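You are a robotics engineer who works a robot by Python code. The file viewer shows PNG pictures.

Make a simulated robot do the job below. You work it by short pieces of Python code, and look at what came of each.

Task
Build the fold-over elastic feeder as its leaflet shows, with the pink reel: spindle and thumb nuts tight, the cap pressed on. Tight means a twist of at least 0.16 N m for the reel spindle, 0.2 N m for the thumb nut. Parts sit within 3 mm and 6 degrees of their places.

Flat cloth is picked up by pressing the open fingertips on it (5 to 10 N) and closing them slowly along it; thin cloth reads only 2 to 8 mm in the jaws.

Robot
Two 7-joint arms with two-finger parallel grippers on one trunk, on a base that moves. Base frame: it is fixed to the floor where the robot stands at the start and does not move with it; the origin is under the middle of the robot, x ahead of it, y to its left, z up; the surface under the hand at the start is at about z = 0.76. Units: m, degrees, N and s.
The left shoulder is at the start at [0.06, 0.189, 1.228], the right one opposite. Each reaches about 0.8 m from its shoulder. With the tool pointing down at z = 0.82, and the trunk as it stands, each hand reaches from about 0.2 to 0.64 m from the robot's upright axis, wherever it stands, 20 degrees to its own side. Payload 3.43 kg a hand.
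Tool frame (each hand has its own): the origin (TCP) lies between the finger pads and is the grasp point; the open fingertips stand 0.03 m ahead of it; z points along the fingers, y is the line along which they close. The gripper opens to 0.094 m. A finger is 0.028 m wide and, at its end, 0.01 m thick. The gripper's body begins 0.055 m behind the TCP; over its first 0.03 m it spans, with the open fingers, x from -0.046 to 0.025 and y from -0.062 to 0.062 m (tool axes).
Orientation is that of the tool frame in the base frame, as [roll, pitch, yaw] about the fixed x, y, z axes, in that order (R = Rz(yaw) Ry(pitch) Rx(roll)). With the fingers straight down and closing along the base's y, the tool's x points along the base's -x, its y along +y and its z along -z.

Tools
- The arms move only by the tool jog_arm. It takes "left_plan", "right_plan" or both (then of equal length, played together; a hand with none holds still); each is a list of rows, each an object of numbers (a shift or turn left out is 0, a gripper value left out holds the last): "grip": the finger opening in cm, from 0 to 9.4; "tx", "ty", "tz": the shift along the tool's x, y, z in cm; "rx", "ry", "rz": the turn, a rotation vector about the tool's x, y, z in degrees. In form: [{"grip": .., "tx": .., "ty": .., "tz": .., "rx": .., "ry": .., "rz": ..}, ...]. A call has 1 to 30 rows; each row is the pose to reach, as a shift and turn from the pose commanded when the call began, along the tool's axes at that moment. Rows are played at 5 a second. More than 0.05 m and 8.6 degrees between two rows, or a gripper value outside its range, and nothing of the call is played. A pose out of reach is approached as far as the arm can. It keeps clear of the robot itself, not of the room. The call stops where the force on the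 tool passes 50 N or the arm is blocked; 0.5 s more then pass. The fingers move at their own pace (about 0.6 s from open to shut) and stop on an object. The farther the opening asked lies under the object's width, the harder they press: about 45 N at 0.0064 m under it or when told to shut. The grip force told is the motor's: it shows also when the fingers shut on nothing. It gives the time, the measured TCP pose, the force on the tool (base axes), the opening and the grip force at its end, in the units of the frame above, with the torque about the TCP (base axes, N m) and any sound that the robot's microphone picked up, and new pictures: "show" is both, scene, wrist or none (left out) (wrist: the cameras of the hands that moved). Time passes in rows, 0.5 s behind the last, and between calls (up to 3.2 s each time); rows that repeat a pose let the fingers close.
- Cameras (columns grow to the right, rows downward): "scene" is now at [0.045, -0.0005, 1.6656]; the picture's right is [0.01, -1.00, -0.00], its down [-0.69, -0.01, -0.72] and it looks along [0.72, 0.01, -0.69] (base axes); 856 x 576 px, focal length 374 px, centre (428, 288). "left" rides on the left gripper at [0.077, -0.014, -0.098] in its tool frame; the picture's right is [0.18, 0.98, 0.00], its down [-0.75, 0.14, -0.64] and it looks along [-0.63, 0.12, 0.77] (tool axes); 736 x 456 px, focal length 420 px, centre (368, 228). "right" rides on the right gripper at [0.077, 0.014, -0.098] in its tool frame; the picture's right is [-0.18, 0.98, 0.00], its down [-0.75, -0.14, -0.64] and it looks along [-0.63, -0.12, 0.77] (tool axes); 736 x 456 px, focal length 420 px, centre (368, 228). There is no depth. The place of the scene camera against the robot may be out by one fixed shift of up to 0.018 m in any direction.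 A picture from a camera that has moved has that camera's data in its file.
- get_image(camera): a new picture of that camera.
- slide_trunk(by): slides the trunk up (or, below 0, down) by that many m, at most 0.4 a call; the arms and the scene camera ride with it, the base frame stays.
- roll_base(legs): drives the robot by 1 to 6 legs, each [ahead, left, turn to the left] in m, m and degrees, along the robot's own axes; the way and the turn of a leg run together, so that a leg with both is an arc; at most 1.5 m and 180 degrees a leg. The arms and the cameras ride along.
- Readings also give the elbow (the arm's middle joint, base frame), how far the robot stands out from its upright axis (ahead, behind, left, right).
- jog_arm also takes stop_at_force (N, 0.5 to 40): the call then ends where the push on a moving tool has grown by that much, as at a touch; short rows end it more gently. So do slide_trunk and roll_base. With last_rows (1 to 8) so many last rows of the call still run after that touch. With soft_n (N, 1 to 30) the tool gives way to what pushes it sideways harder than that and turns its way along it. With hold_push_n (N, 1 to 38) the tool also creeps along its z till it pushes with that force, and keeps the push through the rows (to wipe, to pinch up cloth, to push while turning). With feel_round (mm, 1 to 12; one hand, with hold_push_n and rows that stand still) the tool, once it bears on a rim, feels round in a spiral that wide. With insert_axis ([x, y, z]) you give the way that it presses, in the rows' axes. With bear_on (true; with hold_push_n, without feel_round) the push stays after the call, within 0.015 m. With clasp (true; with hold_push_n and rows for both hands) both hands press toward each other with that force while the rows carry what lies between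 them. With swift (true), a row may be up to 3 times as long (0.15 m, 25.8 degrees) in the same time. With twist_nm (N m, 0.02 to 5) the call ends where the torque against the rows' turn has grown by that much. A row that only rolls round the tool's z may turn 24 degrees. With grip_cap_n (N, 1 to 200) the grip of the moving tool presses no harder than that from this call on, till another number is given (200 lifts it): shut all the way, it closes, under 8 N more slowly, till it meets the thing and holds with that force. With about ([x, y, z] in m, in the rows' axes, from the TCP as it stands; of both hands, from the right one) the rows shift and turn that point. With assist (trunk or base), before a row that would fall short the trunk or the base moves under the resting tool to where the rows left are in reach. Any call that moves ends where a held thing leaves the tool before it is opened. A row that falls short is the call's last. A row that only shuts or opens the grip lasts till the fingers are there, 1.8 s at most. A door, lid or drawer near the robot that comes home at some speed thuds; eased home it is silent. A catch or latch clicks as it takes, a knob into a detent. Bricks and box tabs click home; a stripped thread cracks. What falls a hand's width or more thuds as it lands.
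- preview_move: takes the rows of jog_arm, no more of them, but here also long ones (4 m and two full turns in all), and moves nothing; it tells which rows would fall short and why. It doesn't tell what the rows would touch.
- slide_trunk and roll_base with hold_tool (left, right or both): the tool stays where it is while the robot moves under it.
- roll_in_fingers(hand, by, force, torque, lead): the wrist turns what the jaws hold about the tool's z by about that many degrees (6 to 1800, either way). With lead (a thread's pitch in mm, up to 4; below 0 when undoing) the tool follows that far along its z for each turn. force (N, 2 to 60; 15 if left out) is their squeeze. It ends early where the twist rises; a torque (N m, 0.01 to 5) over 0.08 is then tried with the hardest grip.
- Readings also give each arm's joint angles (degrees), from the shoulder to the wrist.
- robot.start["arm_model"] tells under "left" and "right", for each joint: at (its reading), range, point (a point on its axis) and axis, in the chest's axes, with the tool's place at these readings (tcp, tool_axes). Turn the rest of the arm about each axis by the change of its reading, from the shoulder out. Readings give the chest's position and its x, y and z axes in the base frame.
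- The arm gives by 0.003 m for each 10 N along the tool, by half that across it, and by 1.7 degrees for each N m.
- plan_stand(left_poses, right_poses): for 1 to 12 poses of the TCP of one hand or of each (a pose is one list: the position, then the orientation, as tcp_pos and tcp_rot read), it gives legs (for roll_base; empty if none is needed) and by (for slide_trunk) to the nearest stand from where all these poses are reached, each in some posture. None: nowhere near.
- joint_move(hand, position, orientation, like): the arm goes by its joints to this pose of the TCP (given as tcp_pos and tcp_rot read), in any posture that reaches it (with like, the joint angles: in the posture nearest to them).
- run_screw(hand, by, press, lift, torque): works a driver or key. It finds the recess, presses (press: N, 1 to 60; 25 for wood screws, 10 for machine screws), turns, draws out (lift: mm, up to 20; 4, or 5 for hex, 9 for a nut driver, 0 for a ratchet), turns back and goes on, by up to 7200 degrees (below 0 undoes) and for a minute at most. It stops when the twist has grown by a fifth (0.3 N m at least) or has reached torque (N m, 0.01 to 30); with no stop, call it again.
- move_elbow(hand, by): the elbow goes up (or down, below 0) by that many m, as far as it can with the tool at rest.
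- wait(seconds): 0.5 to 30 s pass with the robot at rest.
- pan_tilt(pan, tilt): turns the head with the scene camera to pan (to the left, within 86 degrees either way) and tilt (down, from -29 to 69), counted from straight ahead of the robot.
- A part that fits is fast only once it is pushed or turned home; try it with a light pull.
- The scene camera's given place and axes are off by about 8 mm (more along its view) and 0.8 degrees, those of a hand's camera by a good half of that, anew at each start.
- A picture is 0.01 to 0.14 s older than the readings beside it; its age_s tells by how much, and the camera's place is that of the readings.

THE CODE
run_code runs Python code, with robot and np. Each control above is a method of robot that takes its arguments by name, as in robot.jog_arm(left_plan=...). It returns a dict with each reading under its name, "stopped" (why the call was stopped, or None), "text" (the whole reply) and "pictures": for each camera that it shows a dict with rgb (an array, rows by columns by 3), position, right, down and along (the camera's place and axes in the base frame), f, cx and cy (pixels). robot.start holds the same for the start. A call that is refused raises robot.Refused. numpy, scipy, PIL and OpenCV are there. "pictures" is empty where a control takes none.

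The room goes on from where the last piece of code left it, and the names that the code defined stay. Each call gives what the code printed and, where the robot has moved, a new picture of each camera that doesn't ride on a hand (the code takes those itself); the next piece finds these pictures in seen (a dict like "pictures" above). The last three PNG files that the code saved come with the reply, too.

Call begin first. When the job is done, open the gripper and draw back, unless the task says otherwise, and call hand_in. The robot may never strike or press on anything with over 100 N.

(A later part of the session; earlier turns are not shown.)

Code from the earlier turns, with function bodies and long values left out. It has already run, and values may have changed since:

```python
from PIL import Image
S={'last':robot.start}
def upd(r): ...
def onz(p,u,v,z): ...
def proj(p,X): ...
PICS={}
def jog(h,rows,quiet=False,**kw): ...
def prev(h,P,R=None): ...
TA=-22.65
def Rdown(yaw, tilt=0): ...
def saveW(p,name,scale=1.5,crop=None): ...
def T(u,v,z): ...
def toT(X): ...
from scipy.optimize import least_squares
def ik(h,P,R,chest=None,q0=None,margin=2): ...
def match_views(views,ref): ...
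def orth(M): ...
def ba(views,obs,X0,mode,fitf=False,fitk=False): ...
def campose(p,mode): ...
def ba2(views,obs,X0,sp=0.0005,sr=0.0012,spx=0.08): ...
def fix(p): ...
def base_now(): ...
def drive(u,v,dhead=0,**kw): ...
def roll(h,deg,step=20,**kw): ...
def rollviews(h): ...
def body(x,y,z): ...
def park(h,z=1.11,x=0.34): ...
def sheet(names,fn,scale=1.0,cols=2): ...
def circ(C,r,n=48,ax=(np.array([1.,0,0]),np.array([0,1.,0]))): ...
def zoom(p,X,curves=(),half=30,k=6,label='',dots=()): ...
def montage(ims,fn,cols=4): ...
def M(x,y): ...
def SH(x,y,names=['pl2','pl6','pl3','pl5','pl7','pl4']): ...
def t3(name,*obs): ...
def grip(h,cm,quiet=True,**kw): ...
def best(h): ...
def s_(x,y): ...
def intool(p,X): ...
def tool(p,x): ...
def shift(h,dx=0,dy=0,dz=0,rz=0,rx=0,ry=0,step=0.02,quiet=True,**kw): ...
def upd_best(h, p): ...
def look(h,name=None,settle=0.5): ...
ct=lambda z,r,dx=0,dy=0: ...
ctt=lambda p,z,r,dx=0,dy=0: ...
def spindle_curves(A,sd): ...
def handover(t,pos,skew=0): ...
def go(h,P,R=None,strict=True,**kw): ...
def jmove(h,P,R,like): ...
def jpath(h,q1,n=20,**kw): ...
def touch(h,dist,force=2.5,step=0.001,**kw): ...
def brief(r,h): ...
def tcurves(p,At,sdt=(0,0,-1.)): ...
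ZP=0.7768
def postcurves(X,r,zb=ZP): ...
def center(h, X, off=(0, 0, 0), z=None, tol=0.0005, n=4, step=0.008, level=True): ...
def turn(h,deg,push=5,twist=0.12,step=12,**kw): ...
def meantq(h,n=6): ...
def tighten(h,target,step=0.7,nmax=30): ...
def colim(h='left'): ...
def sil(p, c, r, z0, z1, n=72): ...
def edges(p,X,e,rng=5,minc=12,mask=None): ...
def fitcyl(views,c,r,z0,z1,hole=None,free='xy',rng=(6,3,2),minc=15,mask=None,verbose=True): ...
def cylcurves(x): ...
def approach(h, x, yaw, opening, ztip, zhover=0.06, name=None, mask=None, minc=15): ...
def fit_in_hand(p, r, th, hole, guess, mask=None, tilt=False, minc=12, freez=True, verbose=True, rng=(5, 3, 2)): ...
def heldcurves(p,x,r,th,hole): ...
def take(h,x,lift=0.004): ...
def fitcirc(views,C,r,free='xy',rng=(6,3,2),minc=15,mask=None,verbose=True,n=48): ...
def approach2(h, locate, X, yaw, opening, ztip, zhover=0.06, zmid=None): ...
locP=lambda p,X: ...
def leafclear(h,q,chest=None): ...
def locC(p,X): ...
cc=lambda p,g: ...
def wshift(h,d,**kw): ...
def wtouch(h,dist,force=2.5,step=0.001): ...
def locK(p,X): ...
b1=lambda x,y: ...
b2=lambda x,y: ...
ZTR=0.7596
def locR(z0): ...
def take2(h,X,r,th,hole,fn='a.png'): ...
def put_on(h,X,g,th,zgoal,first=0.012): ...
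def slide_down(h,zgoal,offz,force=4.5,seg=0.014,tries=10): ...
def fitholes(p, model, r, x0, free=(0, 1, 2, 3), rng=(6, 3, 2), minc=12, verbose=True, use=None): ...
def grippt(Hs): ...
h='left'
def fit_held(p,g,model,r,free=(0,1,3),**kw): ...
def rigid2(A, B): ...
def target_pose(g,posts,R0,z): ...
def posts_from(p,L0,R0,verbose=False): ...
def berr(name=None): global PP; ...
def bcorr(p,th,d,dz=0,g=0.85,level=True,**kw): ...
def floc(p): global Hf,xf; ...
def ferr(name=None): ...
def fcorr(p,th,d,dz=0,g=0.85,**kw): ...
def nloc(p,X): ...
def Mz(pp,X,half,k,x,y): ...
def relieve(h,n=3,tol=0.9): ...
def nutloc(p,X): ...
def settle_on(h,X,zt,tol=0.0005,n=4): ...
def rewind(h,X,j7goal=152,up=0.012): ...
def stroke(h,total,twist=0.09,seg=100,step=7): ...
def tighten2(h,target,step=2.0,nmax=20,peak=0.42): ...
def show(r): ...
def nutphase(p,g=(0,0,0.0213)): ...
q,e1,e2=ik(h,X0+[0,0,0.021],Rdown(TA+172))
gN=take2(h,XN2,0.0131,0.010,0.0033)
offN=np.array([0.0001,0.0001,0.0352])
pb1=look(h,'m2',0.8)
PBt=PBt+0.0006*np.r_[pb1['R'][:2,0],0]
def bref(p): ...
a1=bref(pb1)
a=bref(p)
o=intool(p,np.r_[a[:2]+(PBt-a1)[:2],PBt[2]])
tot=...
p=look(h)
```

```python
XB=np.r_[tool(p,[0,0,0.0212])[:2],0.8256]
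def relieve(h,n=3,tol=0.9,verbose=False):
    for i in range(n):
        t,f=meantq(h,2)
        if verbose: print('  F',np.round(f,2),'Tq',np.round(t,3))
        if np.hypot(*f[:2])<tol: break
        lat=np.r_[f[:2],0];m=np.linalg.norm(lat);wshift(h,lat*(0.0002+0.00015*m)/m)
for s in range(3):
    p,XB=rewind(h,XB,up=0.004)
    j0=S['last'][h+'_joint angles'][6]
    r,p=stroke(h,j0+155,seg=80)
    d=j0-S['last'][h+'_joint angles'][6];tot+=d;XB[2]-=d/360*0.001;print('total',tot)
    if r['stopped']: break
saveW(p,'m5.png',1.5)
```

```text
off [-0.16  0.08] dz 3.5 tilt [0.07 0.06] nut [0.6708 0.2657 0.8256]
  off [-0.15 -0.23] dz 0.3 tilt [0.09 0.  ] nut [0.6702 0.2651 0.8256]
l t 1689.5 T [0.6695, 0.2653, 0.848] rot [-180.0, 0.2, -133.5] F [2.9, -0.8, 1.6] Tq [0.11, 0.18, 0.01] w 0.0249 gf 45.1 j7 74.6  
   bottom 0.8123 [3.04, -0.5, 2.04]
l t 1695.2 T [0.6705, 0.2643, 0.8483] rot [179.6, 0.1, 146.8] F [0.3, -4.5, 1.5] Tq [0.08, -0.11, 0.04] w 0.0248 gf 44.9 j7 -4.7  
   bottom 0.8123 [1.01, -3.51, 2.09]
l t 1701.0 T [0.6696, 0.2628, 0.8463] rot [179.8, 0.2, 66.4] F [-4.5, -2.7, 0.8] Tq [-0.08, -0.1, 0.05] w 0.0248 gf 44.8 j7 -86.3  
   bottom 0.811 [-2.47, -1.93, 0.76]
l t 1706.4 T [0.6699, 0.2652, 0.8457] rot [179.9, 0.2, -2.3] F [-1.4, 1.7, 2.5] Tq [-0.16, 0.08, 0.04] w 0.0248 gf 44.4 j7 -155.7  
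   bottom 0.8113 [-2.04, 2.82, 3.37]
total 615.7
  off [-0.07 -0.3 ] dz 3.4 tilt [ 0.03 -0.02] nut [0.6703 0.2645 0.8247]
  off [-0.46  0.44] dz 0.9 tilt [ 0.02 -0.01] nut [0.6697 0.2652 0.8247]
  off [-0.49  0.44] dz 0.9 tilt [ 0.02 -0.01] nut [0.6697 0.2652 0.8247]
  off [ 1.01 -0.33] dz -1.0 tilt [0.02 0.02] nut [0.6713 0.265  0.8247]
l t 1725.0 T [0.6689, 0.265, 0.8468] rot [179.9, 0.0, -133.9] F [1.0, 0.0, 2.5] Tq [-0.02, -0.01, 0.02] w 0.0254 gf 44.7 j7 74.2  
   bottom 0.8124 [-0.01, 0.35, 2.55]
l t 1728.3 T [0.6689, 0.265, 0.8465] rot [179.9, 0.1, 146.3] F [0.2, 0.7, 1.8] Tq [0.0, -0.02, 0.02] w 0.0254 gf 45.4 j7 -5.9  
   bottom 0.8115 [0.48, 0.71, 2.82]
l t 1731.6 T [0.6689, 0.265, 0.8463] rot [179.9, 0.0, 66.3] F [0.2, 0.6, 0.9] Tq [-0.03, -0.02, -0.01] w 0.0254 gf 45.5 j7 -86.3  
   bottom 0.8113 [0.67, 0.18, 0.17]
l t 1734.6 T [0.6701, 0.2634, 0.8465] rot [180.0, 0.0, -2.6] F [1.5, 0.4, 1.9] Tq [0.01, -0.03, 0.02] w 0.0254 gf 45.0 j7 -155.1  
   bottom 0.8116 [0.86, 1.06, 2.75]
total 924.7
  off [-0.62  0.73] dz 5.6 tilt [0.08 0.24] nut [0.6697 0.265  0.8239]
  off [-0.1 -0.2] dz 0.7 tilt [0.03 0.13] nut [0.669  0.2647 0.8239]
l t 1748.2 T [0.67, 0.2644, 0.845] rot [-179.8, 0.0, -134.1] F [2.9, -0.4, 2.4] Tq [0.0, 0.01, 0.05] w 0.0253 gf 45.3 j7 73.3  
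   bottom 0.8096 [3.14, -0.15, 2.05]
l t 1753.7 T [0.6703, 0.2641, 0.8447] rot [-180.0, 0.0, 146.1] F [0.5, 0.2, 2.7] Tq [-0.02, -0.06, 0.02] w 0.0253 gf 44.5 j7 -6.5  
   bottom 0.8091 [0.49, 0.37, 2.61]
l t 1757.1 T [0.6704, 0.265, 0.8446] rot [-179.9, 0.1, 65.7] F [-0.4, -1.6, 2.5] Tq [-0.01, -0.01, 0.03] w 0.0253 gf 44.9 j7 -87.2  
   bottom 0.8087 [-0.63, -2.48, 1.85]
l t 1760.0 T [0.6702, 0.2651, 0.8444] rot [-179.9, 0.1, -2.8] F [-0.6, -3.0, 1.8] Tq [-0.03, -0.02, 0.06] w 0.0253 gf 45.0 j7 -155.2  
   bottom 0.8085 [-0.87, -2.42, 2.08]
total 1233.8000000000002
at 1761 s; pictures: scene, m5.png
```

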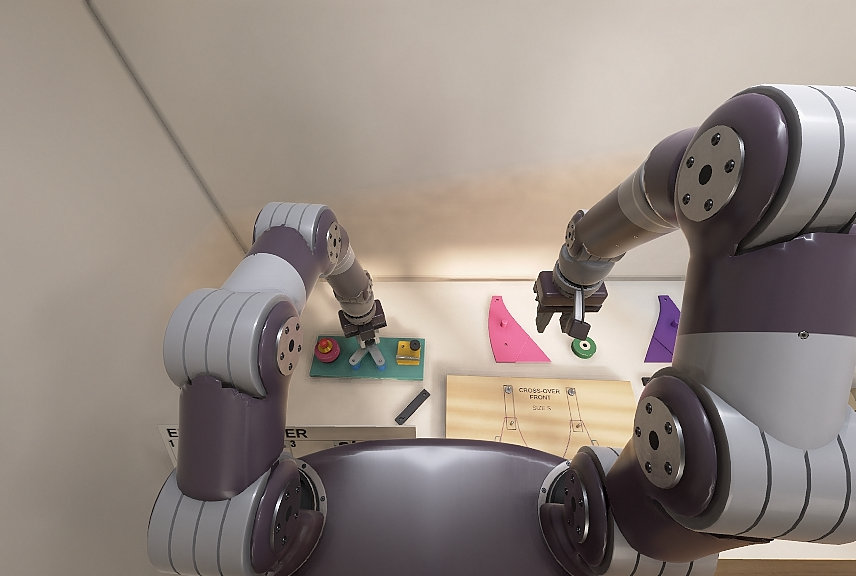

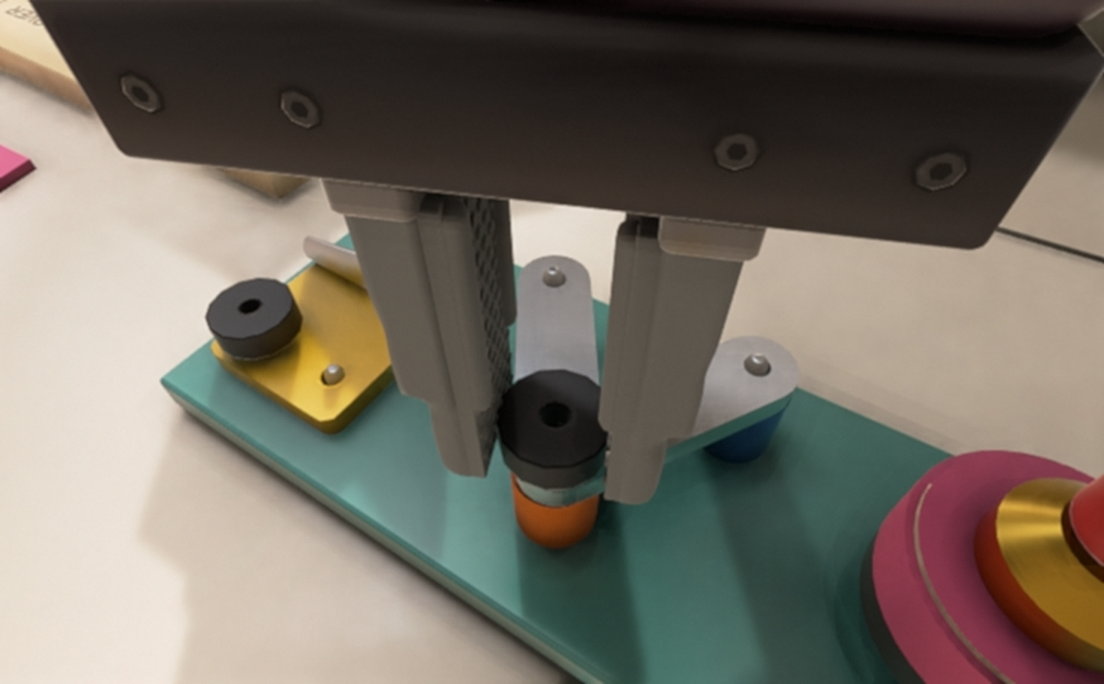

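```python
p,XB=rewind(h,XB,up=0.004)
j0=S['last'][h+'_joint angles'][6]
r,p=stroke(h,j0+155,seg=60,step=4,twist=0.09)
d=j0-S['last'][h+'_joint angles'][6];tot+=d;XB[2]-=d/360*0.001;print('total',tot)
saveW(p,'m5.png',1.5)
```

```text
off [-0.19  0.4 ] dz 2.9 tilt [0.33 0.02] nut [0.6698 0.2653 0.823 ]
  off [-0.17  0.13] dz 0.7 tilt [0.33 0.06] nut [0.6698 0.2652 0.823 ]
l t 1773.5 T [0.6703, 0.2642, 0.8439] rot [179.7, 0.0, -114.1] F [0.9, -0.1, 0.1] Tq [-0.02, -0.04, 0.02] w 0.0255 gf 44.7 j7 93.4  
   bottom 0.8086 [1.09, 0.27, -0.32]
l t 1777.5 T [0.6705, 0.2649, 0.8437] rot [179.8, 0.0, -174.2] F [1.2, 0.5, 2.7] Tq [-0.01, -0.05, 0.02] w 0.0255 gf 44.8 j7 33.9  
   bottom 0.8086 [0.35, 0.13, 2.67]
l t 1781.5 T [0.6704, 0.2646, 0.8435] rot [179.8, -0.1, 125.7] F [0.1, 1.2, 2.9] Tq [0.03, -0.04, 0.07] w 0.0255 gf 45.0 j7 -26.1  
   bottom 0.8082 [0.7, 0.65, 2.71]
l t 1783.2 T [0.6704, 0.2645, 0.8435] rot [179.8, 0.0, 116.0] F [0.8, 0.1, 0.5] Tq [0.02, -0.07, -0.15] w 0.0255 gf 44.8 j7 -35.6 | STOP: stopped in row 4 (left hand): the torque grew by the amount asked; the commanded pose is now the measured one 
   bottom 0.8083 [0.7, 0.3, -0.17]
total 1421.3000000000002
at 1784 s; pictures: scene, m5.png
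```

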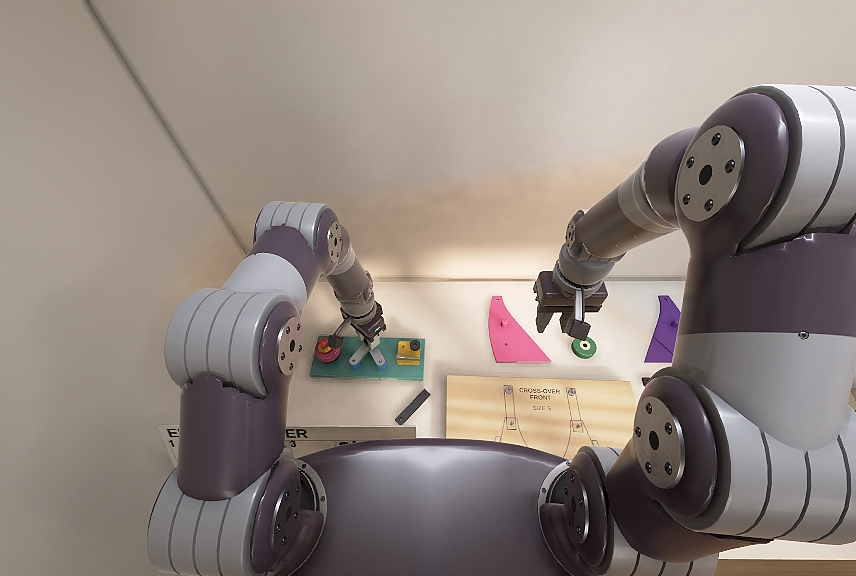

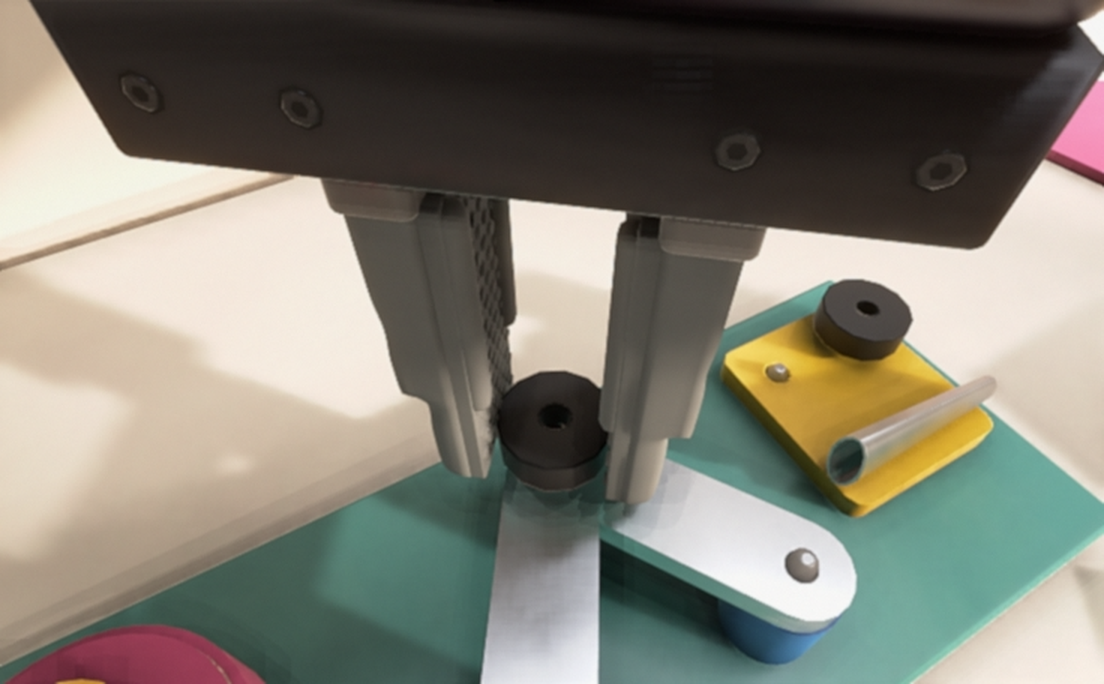

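```python
grip(h,3.2)
p=look(h,'u0');XB[2]=0.8222
p,XB=settle_on(h,XB,XB[2]+0.0211,tol=0.0006)
grip(h,2.75);grip(h,0,quiet=False,grip_cap_n=200);relieve(h,2,1.5,True)
pre2=look(h,'u1');print('phase',nutphase(pre2))
histB=tighten2(h,0.22,2.0,25,peak=0.36)
p=look(h,'u2');print('phase',nutphase(p));saveW(p,'u2.png',1.5)
```

```text
off [-0.74  0.41] dz 0.6 tilt [ 0.22 -0.09] nut [0.6706 0.2641 0.8222]
  off [-0.04 -0.05] dz 0.9 tilt [ 0.2  -0.12] nut [0.6708 0.2641 0.8222]
  off [0.24 0.17] dz -0.9 tilt [ 0.19 -0.09] nut [0.6704 0.2637 0.8222]
l t 1789.0 T [0.671, 0.2631, 0.8418] rot [179.9, -0.1, 116.5] F [0.7, -2.1, 0.1] Tq [-0.07, 0.02, -0.02] w 0.0254 gf 44.3 j7 -35.3  
  F [-0.13 -2.57 -0.09] Tq [-0.04  -0.015 -0.03 ]
  F [ 0.78  0.07 -0.22] Tq [-0.04 -0.01 -0.03]
phase -0.46428571428571175
(-36.8, 0.19, 0.147, 0.0254, [0.5, 0.2, -0.1])
(-38.9, 0.22, 0.18, 0.0254, [-2.1, 1.5, -0.1])
(-40.8, 0.18, 0.207, 0.0254, [-0.2, 0.6, 0.0])
(-42.7, 0.24, 0.233, 0.0254, [0.3, 0.3, -0.1])
phase -0.7142857142857117
at 1801 s; pictures: scene, u2.png
```

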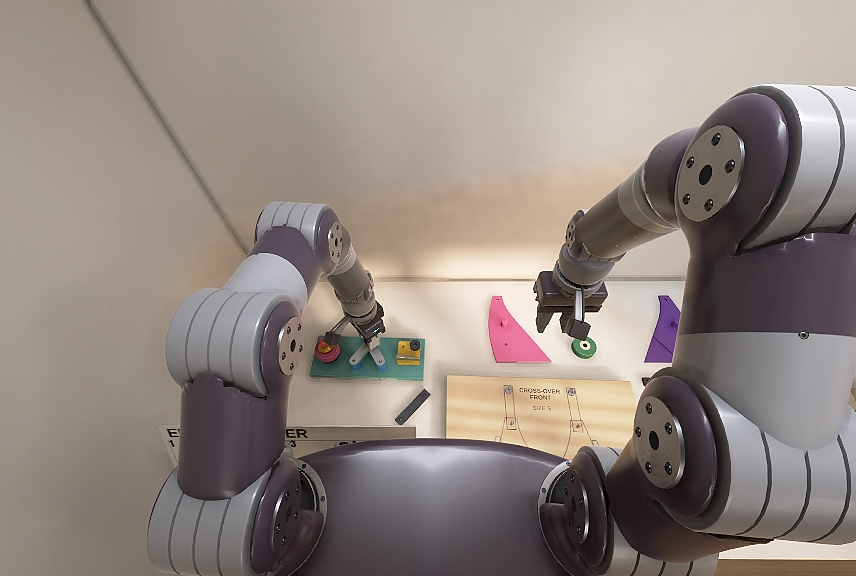

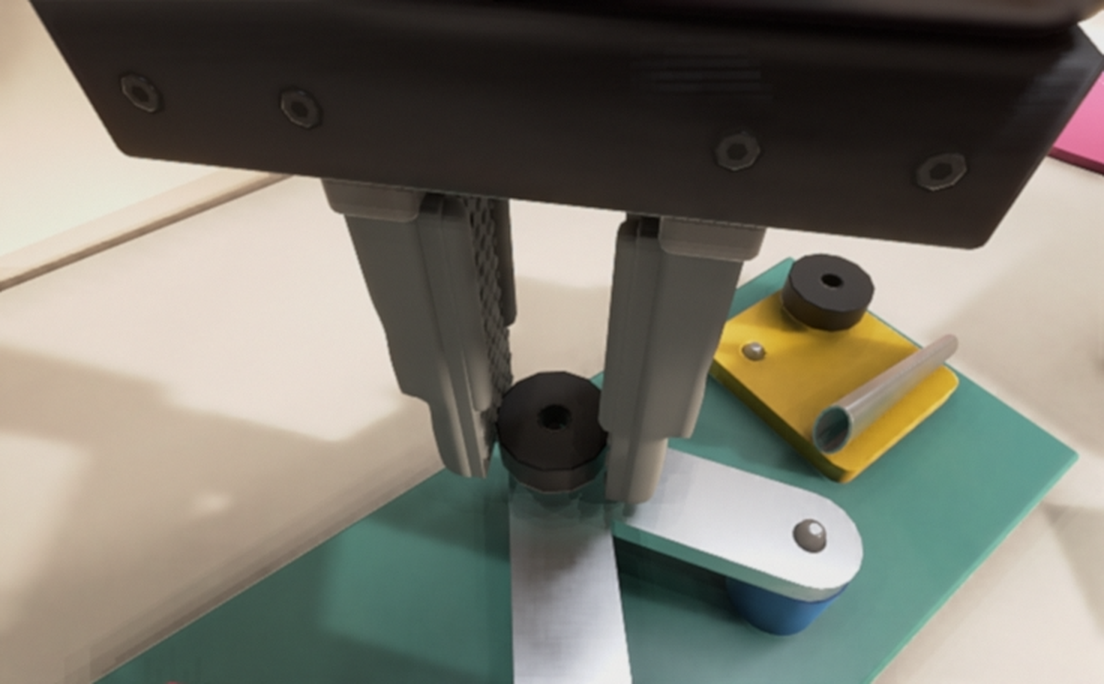

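```python
histB2=tighten2(h,0.28,1.5,6,peak=0.38)
t,f=meantq(h,10);print('rest',t,f)
p=look(h,'u3');print('phase',nutphase(p))
grip(h,3.4);t,f=meantq(h,6);print('open zero',t,f)
p=look(h,'u4');print('phase',nutphase(p))
shift(h,dz=-0.015,step=0.004);shift(h,dz=-0.06,step=0.02)
p=look(h,'u5');saveW(p,'u5.png',1.5)
```

```text
(-43.8, 0.31, 0.23, 0.0254, [0.4, 0.5, 0.2])
(-45.4, 0.28, 0.27, 0.0254, [-2.3, 1.1, 0.1])
(-46.6, 0.3, 0.277, 0.0254, [-2.5, 1.2, 0.1])
(-48.1, 0.31, 0.31, 0.0254, [-2.5, 1.2, 0.1])
rest [-0.006 -0.045  0.291] [-2.323  1.207  0.037]
phase -0.46428571428571175
open zero [-0.005  -0.0017  0.    ] [-0.1017  0.105   0.0167]
phase -0.46428571428571175
at 1822 s; pictures: scene, u5.png
```

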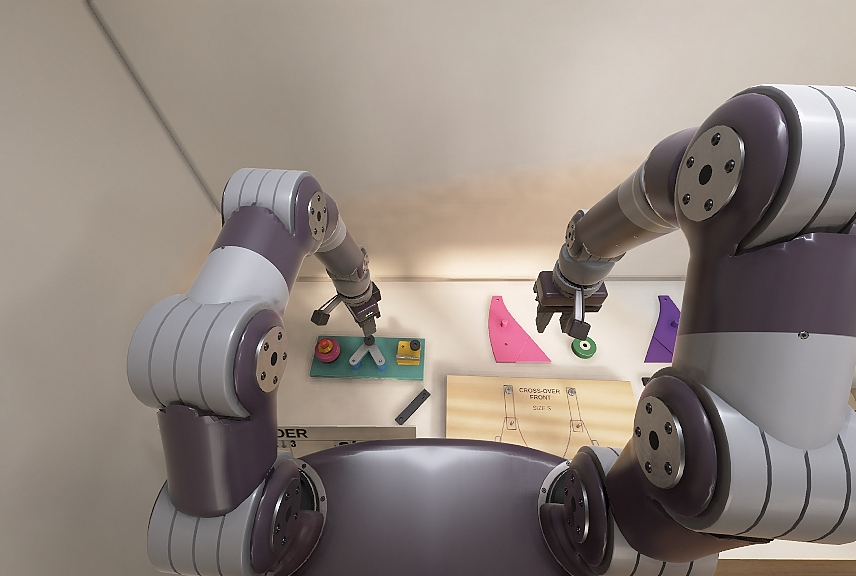

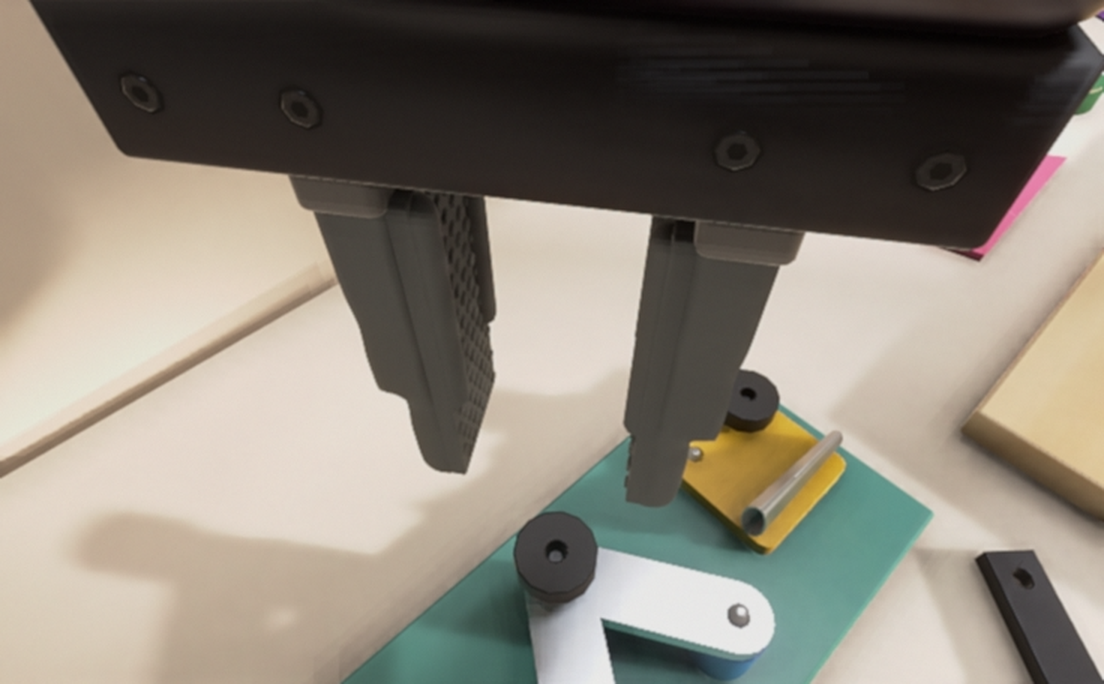

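```python
go('left',T(0.66,0.36,0.98),Rdown(TA),quiet=True)
hr='right'
for P,yw,tl in [(T(0.66,0.03,0.90),90,0),(T(0.66,0.04,0.87),90,20),(T(0.66,0.05,0.835),90,38),(T(0.66,0.06,0.82),80,45)]:
    q,e1,e2=ik(hr,P,Rdown(TA+yw,tl),q0=None if tl==0 else q);print(np.round(q),round(e1,1),leafclear(hr,q),'cam',np.round(toT(P+Rdown(TA+yw,tl)@[0.077,0.014,-0.098]),3))
prev(hr,T(0.66,0.03,0.90),Rdown(TA+90));
```

```text
[-16.  48.  27.  87.   0.  18. -74.] 0.0 [0.326 0.351 0.269 0.262] cam [ 0.646 -0.047  0.998]
[  -7.   45.   48.   69.   53.   25. -133.] 0.0 [0.326 0.347 0.284 0.281] cam [ 0.646 -0.066  0.936]
[  -0.   56.   52.   55.   70.   41. -153.] 0.0 [0.326 0.323 0.292 0.307] cam [ 0.646 -0.071  0.865]
[   1.   58.   58.   50.   85.   44. -161.] 0.0 [0.326 0.307 0.279 0.305] cam [ 0.625 -0.059  0.835]
every row is in reach
at 1825 s; pictures: scene
```

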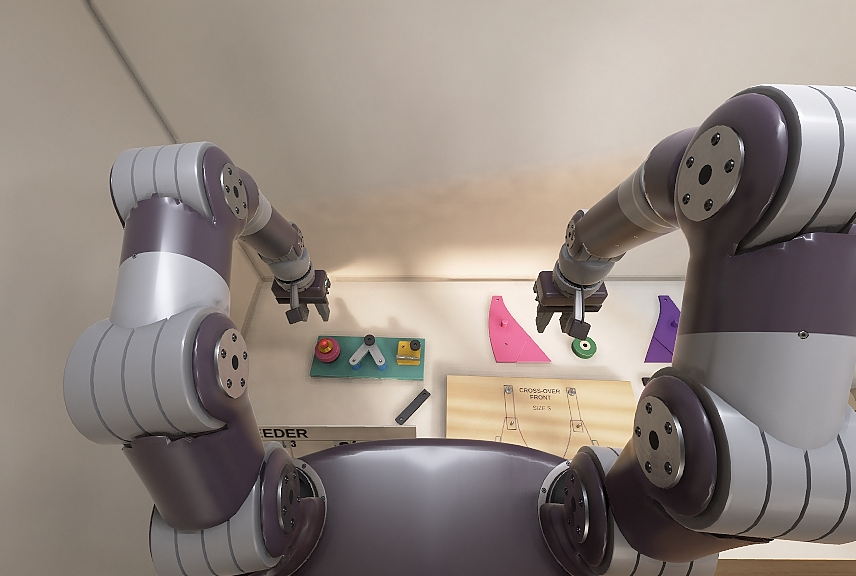

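```python
go(hr,T(0.65,0.0,0.98),Rdown(TA+45),grip=9,quiet=True)
go(hr,T(0.66,0.04,0.91),Rdown(TA+88),quiet=True)
go(hr,T(0.66,0.06,0.88),Rdown(TA+88,20),step=0.015,astep=3,quiet=True)
go(hr,T(0.66,0.085,0.838),Rdown(TA+88,38),step=0.012,astep=3,stop_at_force=5)
ps=look(hr,'side1',1.0);saveW(ps,'side1.png',1.5)
montage([zoom(ps,T(0.655,0.153,0.788),half=100,k=7)],'m.png')
```

```text
r t 1833.6 T [0.6594, 0.0877, 0.8388] rot [-179.9, 38.1, -114.9] F [-0.2, -0.5, 0.2] Tq [0.01, 0.0, 0.02] w 0.0899 gf 0.0 j7 -151.4
at 1835 s; pictures: scene, side1.png, m.png
```

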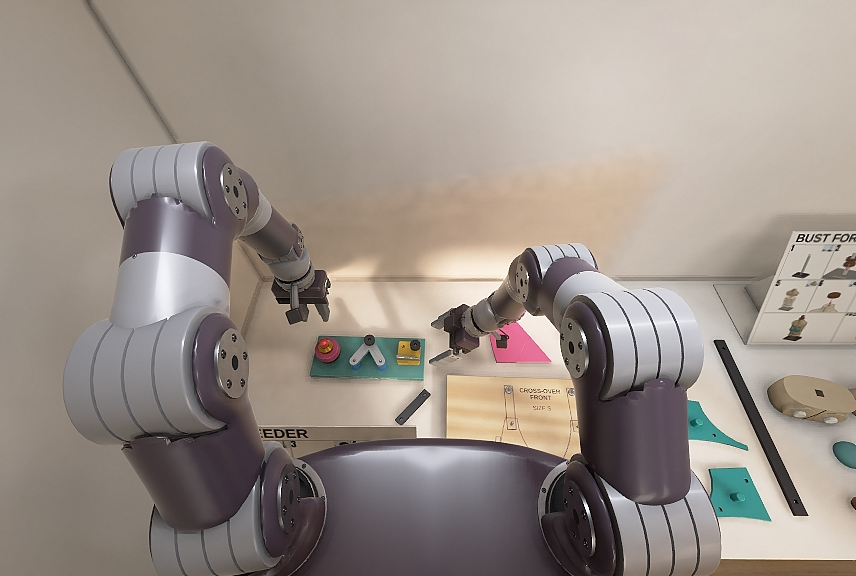

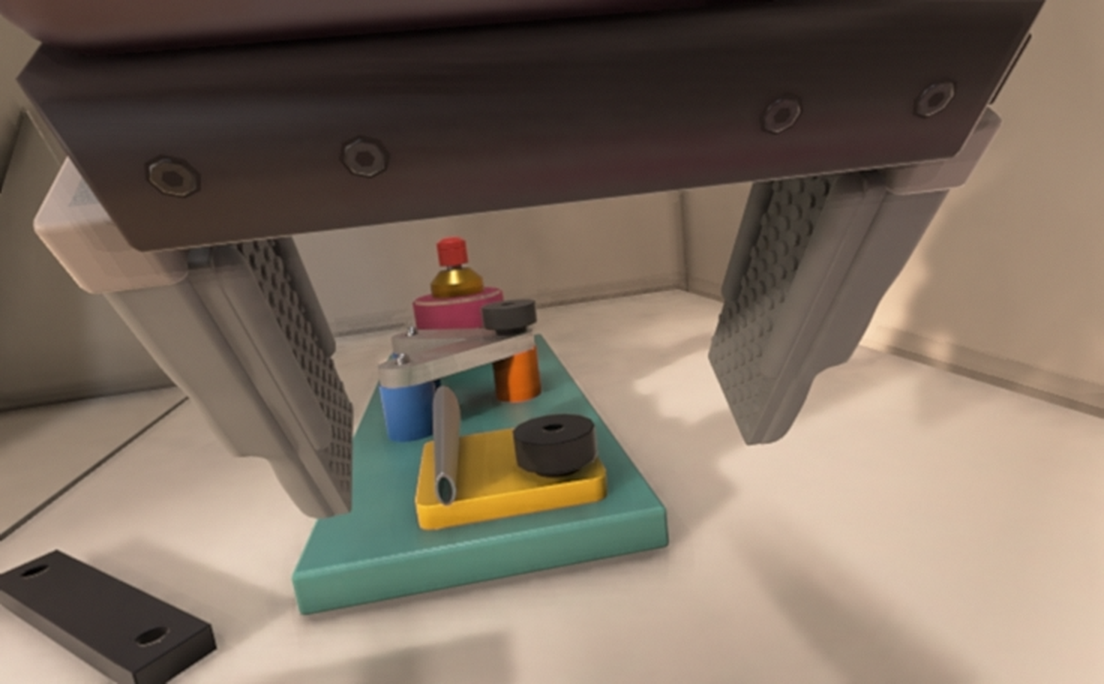

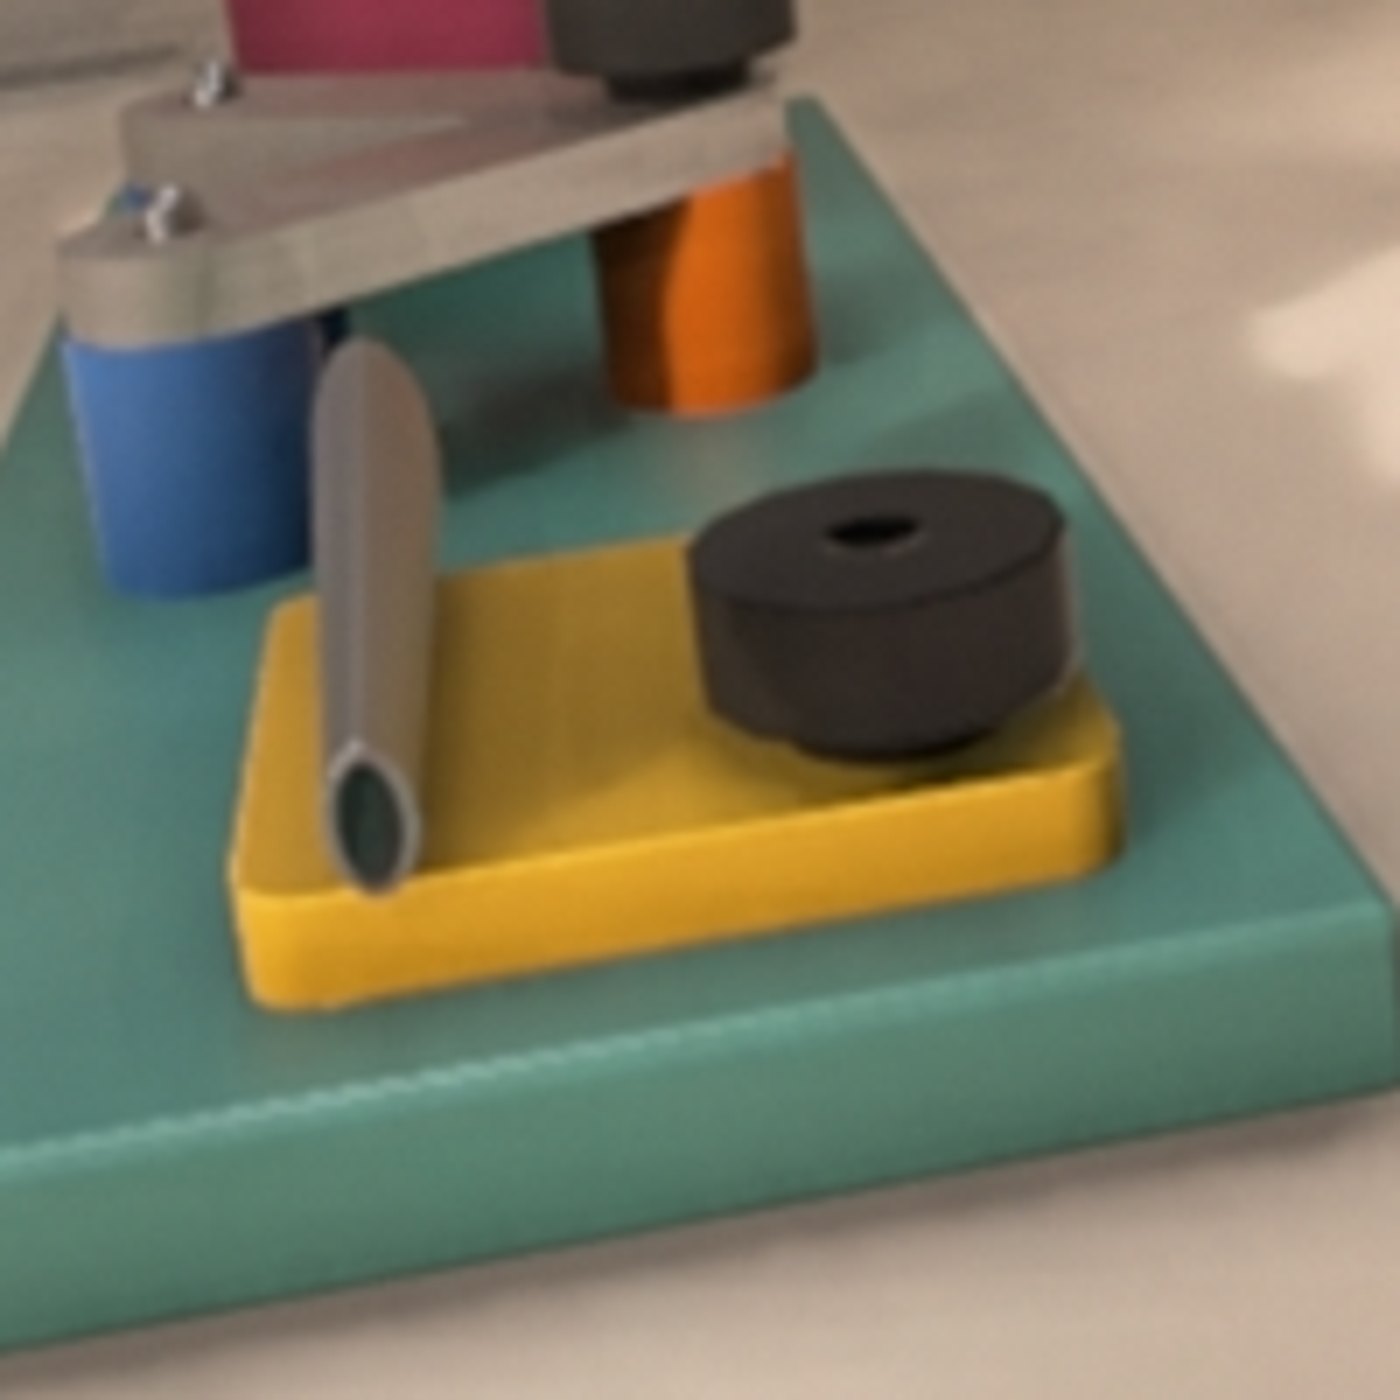

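```python
def fitline(p,A,B,e,rng=(5,3,2),n=40,minc=8):
    # horizontal line from A to B, outward normal e; returns refined end points (shifted along e)
    A=np.array(A);B=np.array(B);e=np.array(e);s=np.linspace(0,1,n)[:,None];x=np.zeros(2)
    for rg in rng:
        pts=lambda x:(A+x[0]*e)*(1-s)+(B+x[1]*e)*s
        q,nn,ok=edges(p,pts(x),np.tile(e,(n,1)),rg,minc)
        r=least_squares(lambda y:((proj(p,pts(y))-q)*nn).sum(1)[ok],x,loss='cauchy',f_scale=0.4,x_scale=0.001);x=r.x
    return A+x[0]*e,B+x[1]*e,ok.sum(),np.median(abs(r.fun))
ev=T(0,-1,0)
def Z3(pp,x,y,z): return onz(pp,*M(x,y),z)
ZPr=ZP-0.0007
for nm,a,b,z in (('plate top edge',(400,1080),(1300,912),ZPr),('plate bottom edge',(400,1272),(1300,1103),ZTR),('folder bottom',(380,995),(1050,882),ZPr),('folder top',(450,868),(1050,772),ZPr+0.008)):
    A,B,n,m=fitline(ps,Z3(ps,*a,z),Z3(ps,*b,z),ev,rng=(2,1.5));print(nm,np.round(toT(A),4),np.round(toT(B),4),n,round(m,2))
print('nut hole @0.7981',toT(Z3(ps,873,533,ZPr+0.022)))
pt=PICS['u5']
for k in ('f10','u2','u5'):
    pt=PICS[k]
    A,B,n,m=fitline(pt,T(0.625,0.1305,ZP),T(0.69,0.129,ZP),ev,rng=(6,3,2));print(k,'plate',np.round(toT(A),4),np.round(toT(B),4),n,round(m,2))
    A,B,n,m=fitline(pt,T(0.64,0.1405,ZP+0.008),T(0.655 if k!='f10' else 0.675,0.140,ZP+0.008),ev,rng=(4,2,2));print(k,'folder',np.round(toT(A),4),np.round(toT(B),4),n,round(m,2))
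```

```text
plate top edge [0.6324 0.1314 0.7761] [0.6899 0.1295 0.7761] 40 0.04
plate bottom edge [0.6302 0.1354 0.7596] [0.6902 0.1335 0.7596] 40 0.03
folder bottom [0.6315 0.1419 0.7761] [0.6759 0.1399 0.7761] 40 0.02
folder top [0.6371 0.1414 0.7841] [0.6766 0.1396 0.7841] 40 0.04
nut hole @0.7981 [0.6685 0.1514 0.7981]
f10 plate [0.625  0.1298 0.7768] [0.69   0.1281 0.7768] 36 0.04
f10 folder [0.64   0.1391 0.7848] [0.675  0.1385 0.7848] 40 0.04
u2 plate [0.625  0.1314 0.7768] [0.69   0.1295 0.7768] 23 0.08
u2 folder [0.64   0.1398 0.7848] [0.655  0.1392 0.7848] 40 0.02
u5 plate [0.625  0.1315 0.7768] [0.69   0.1296 0.7768] 19 0.02
u5 folder [0.64   0.1373 0.7848] [0.655  0.1369 0.7848] 40 0.01
at 1835 s; pictures: none, as the robot has not moved
```

```python
go(hr,T(0.66,0.06,0.88),Rdown(TA+88,20),step=0.012,astep=3,quiet=True)
go(hr,T(0.66,0.04,0.92),Rdown(TA+88),step=0.015,astep=3,quiet=True)
go(hr,T(0.64,-0.05,1.0),Rdown(TA+40),quiet=True)
go(hr,body(0.36,-0.21,1.08),Rdown(TA))
h='left'
XN=T(0.6685,0.1525,0.7982)
go(h,np.r_[XN[:2],0.90],Rdown(TA+60),quiet=True,grip=3.4)
j7=S['last'][h+'_joint angles'][6]
# heading at which the jaws held its flats last: tool yaw -4.95; go back by whole half turns
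yaw_now=S['last'][h+'_tcp_rot'][2];print(j7,yaw_now)
go(h,np.r_[XN[:2],0.85],Rdown(-4.95),quiet=True)
print(S['last'][h+'_joint angles'],S['last'][h+'_tcp_rot'])
p=look(h);XN=nutloc(p,XN);o=intool(p,XN);shift(h,o[0],o[1],p['P'][2]-0.833,step=0.006)
p,XN=settle_on(h,XN,XN[2]+0.0211,tol=0.0006)
print('phase',nutphase(p,intool(p,XN)))
```

```text
r t 1842.5 T [0.5728, -0.0996, 1.0787] rot [-179.6, -0.2, 157.1] F [0.1, -0.2, -0.3] Tq [0.03, 0.02, 0.0] w 0.0899 gf 0.0 j7 -2.8  
81.3 -142.8
[-20.6, 54.9, 34.8, 69.9, -0.2, 20.1, 38.3] [-179.9, 0.2, 175.0]
  off [-0.18  0.39] dz 14.2 tilt [-0.07  0.21] nut [0.6684 0.1524 0.7982]
  off [ 0.37 -0.21] dz -0.2 tilt [-0.08  0.19] nut [0.6693 0.1528 0.7982]
phase 6.25
at 1851 s; pictures: scene
```

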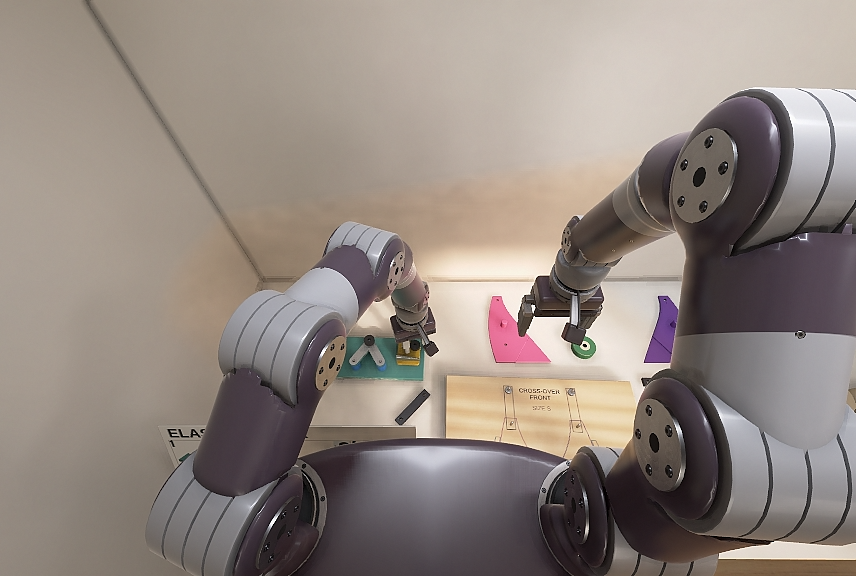

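```python
grip(h,2.75);grip(h,0,quiet=False,grip_cap_n=200);relieve(h,2,1.5,True)
def sounds(r): return [l for l in r['text'].split('\n') if any(w in l.lower() for w in ('crack','click','thud','sound','heard'))]
def creep_turn(h,target,n,step=3.0,rows=15,guard=0.38,peak=0.5):
    out=[]
    for i in range(n):
        r=jog(h,[dict(rz=step*(k+1)/rows) for k in range(rows)],quiet=True,twist_nm=guard);a=r[h+'_torque'][2];snd=sounds(r)
        w=upd(robot.wait(seconds=2.0));snd+=sounds(w)
        t,f=meantq(h,4);out.append((S['last'][h+'_joint angles'][6],a,round(float(t[2]),3)))
        print(out[-1],S['last'][h+'_gripper_width'],np.round(f,1),snd,r['stopped'] or '')
        if r['stopped'] or snd or t[2]>target or a>peak: break
    return out
hc=creep_turn(h,0.27,12)
p=look(h,'v1');print('phase',nutphase(p));saveW(p,'v1.png',1.5)
```

```text
l t 1852.6 T [0.6685, 0.1531, 0.8201] rot [-179.6, 0.0, 175.0] F [0.0, -1.9, -0.2] Tq [0.01, -0.01, 0.01] w 0.0248 gf 45.0 j7 36.9  
  F [-0.33 -1.48  0.15] Tq [ 0.065 -0.025  0.035]
  F [-0.39 -1.84 -0.16] Tq [-0.01  -0.005  0.025]
(34.5, 0.24, 0.083) 0.0248 [1.1 1.6 2.6] [] 
(32.0, 0.22, 0.077) 0.0248 [2.4 4.4 3.2] [] 
(29.2, 0.23, 0.085) 0.0248 [2.7 3.7 0.2] [] 
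(25.8, 0.3, 0.105) 0.0248 [1.2 1.4 0.4] [] 
(23.4, 0.14, 0.085) 0.0248 [1.1 1.8 0.4] [] 
(20.4, 0.24, 0.103) 0.0248 [1.2 1.2 0.2] [] 
(17.2, 0.33, 0.075) 0.0248 [0.9 1.5 2.8] [] 
(14.3, 0.27, 0.092) 0.0248 [0.7 1.5 2.8] [] 
(11.7, 0.27, 0.092) 0.0248 [1.  1.1 0.3] [] 
(8.8, 0.17, 0.092) 0.0248 [1.  1.2 0.5] [] 
(5.4, 0.24, 0.1) 0.0248 [0.9 0.5 2.5] [] 
(2.3, 0.2, 0.105) 0.0248 [0.4 0.5 2.6] [] 
phase 7.0
at 1953 s; pictures: scene, v1.png
```

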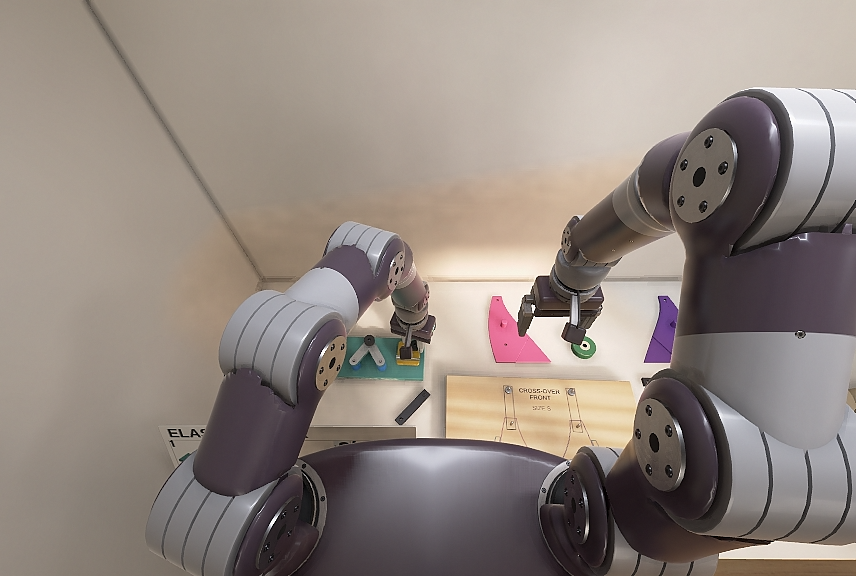

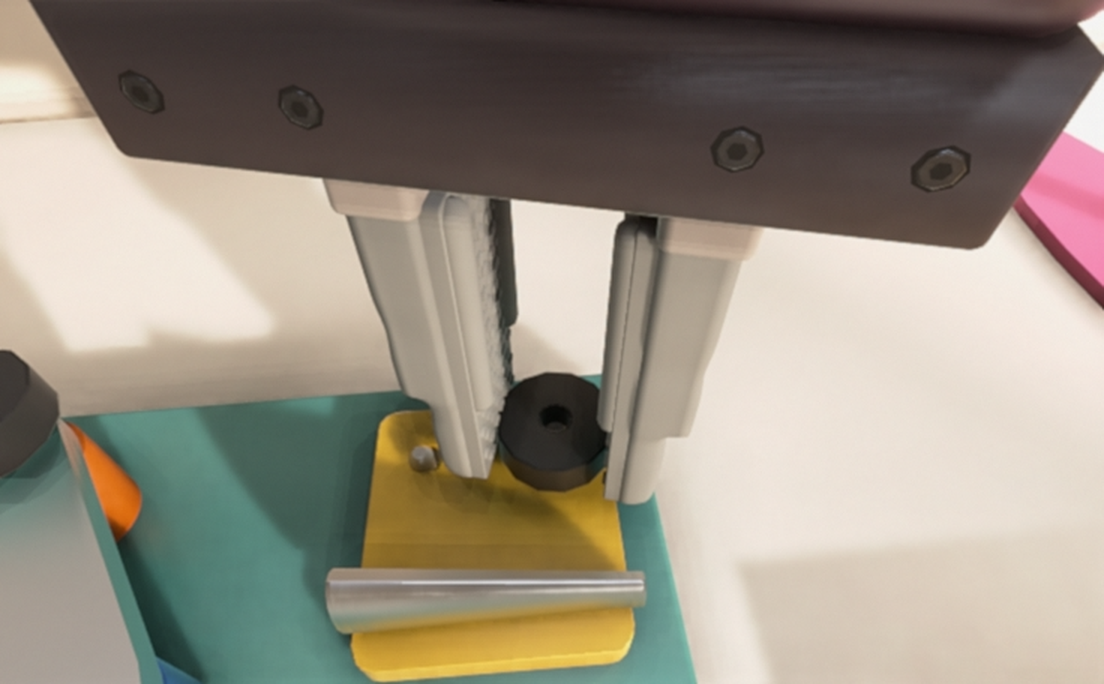

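```python
ims=[Image.fromarray(PICS[k]['rgb']).rotate(180) for k in ('pa','pb','pc','pd','pe','pf')];montage(ims,'leaf.png',cols=2)
im=Image.fromarray(PICS['pg2']['rgb']).rotate(180).crop((0,220,540,430)).resize((1620,630),Image.BICUBIC);im.save('leaf2.png')
print(nutphase(PICS['t0'],intool(PICS['t0'],XN)))
```

```text
-11.714285714285715
at 1953 s; pictures: leaf.png, leaf2.png
```

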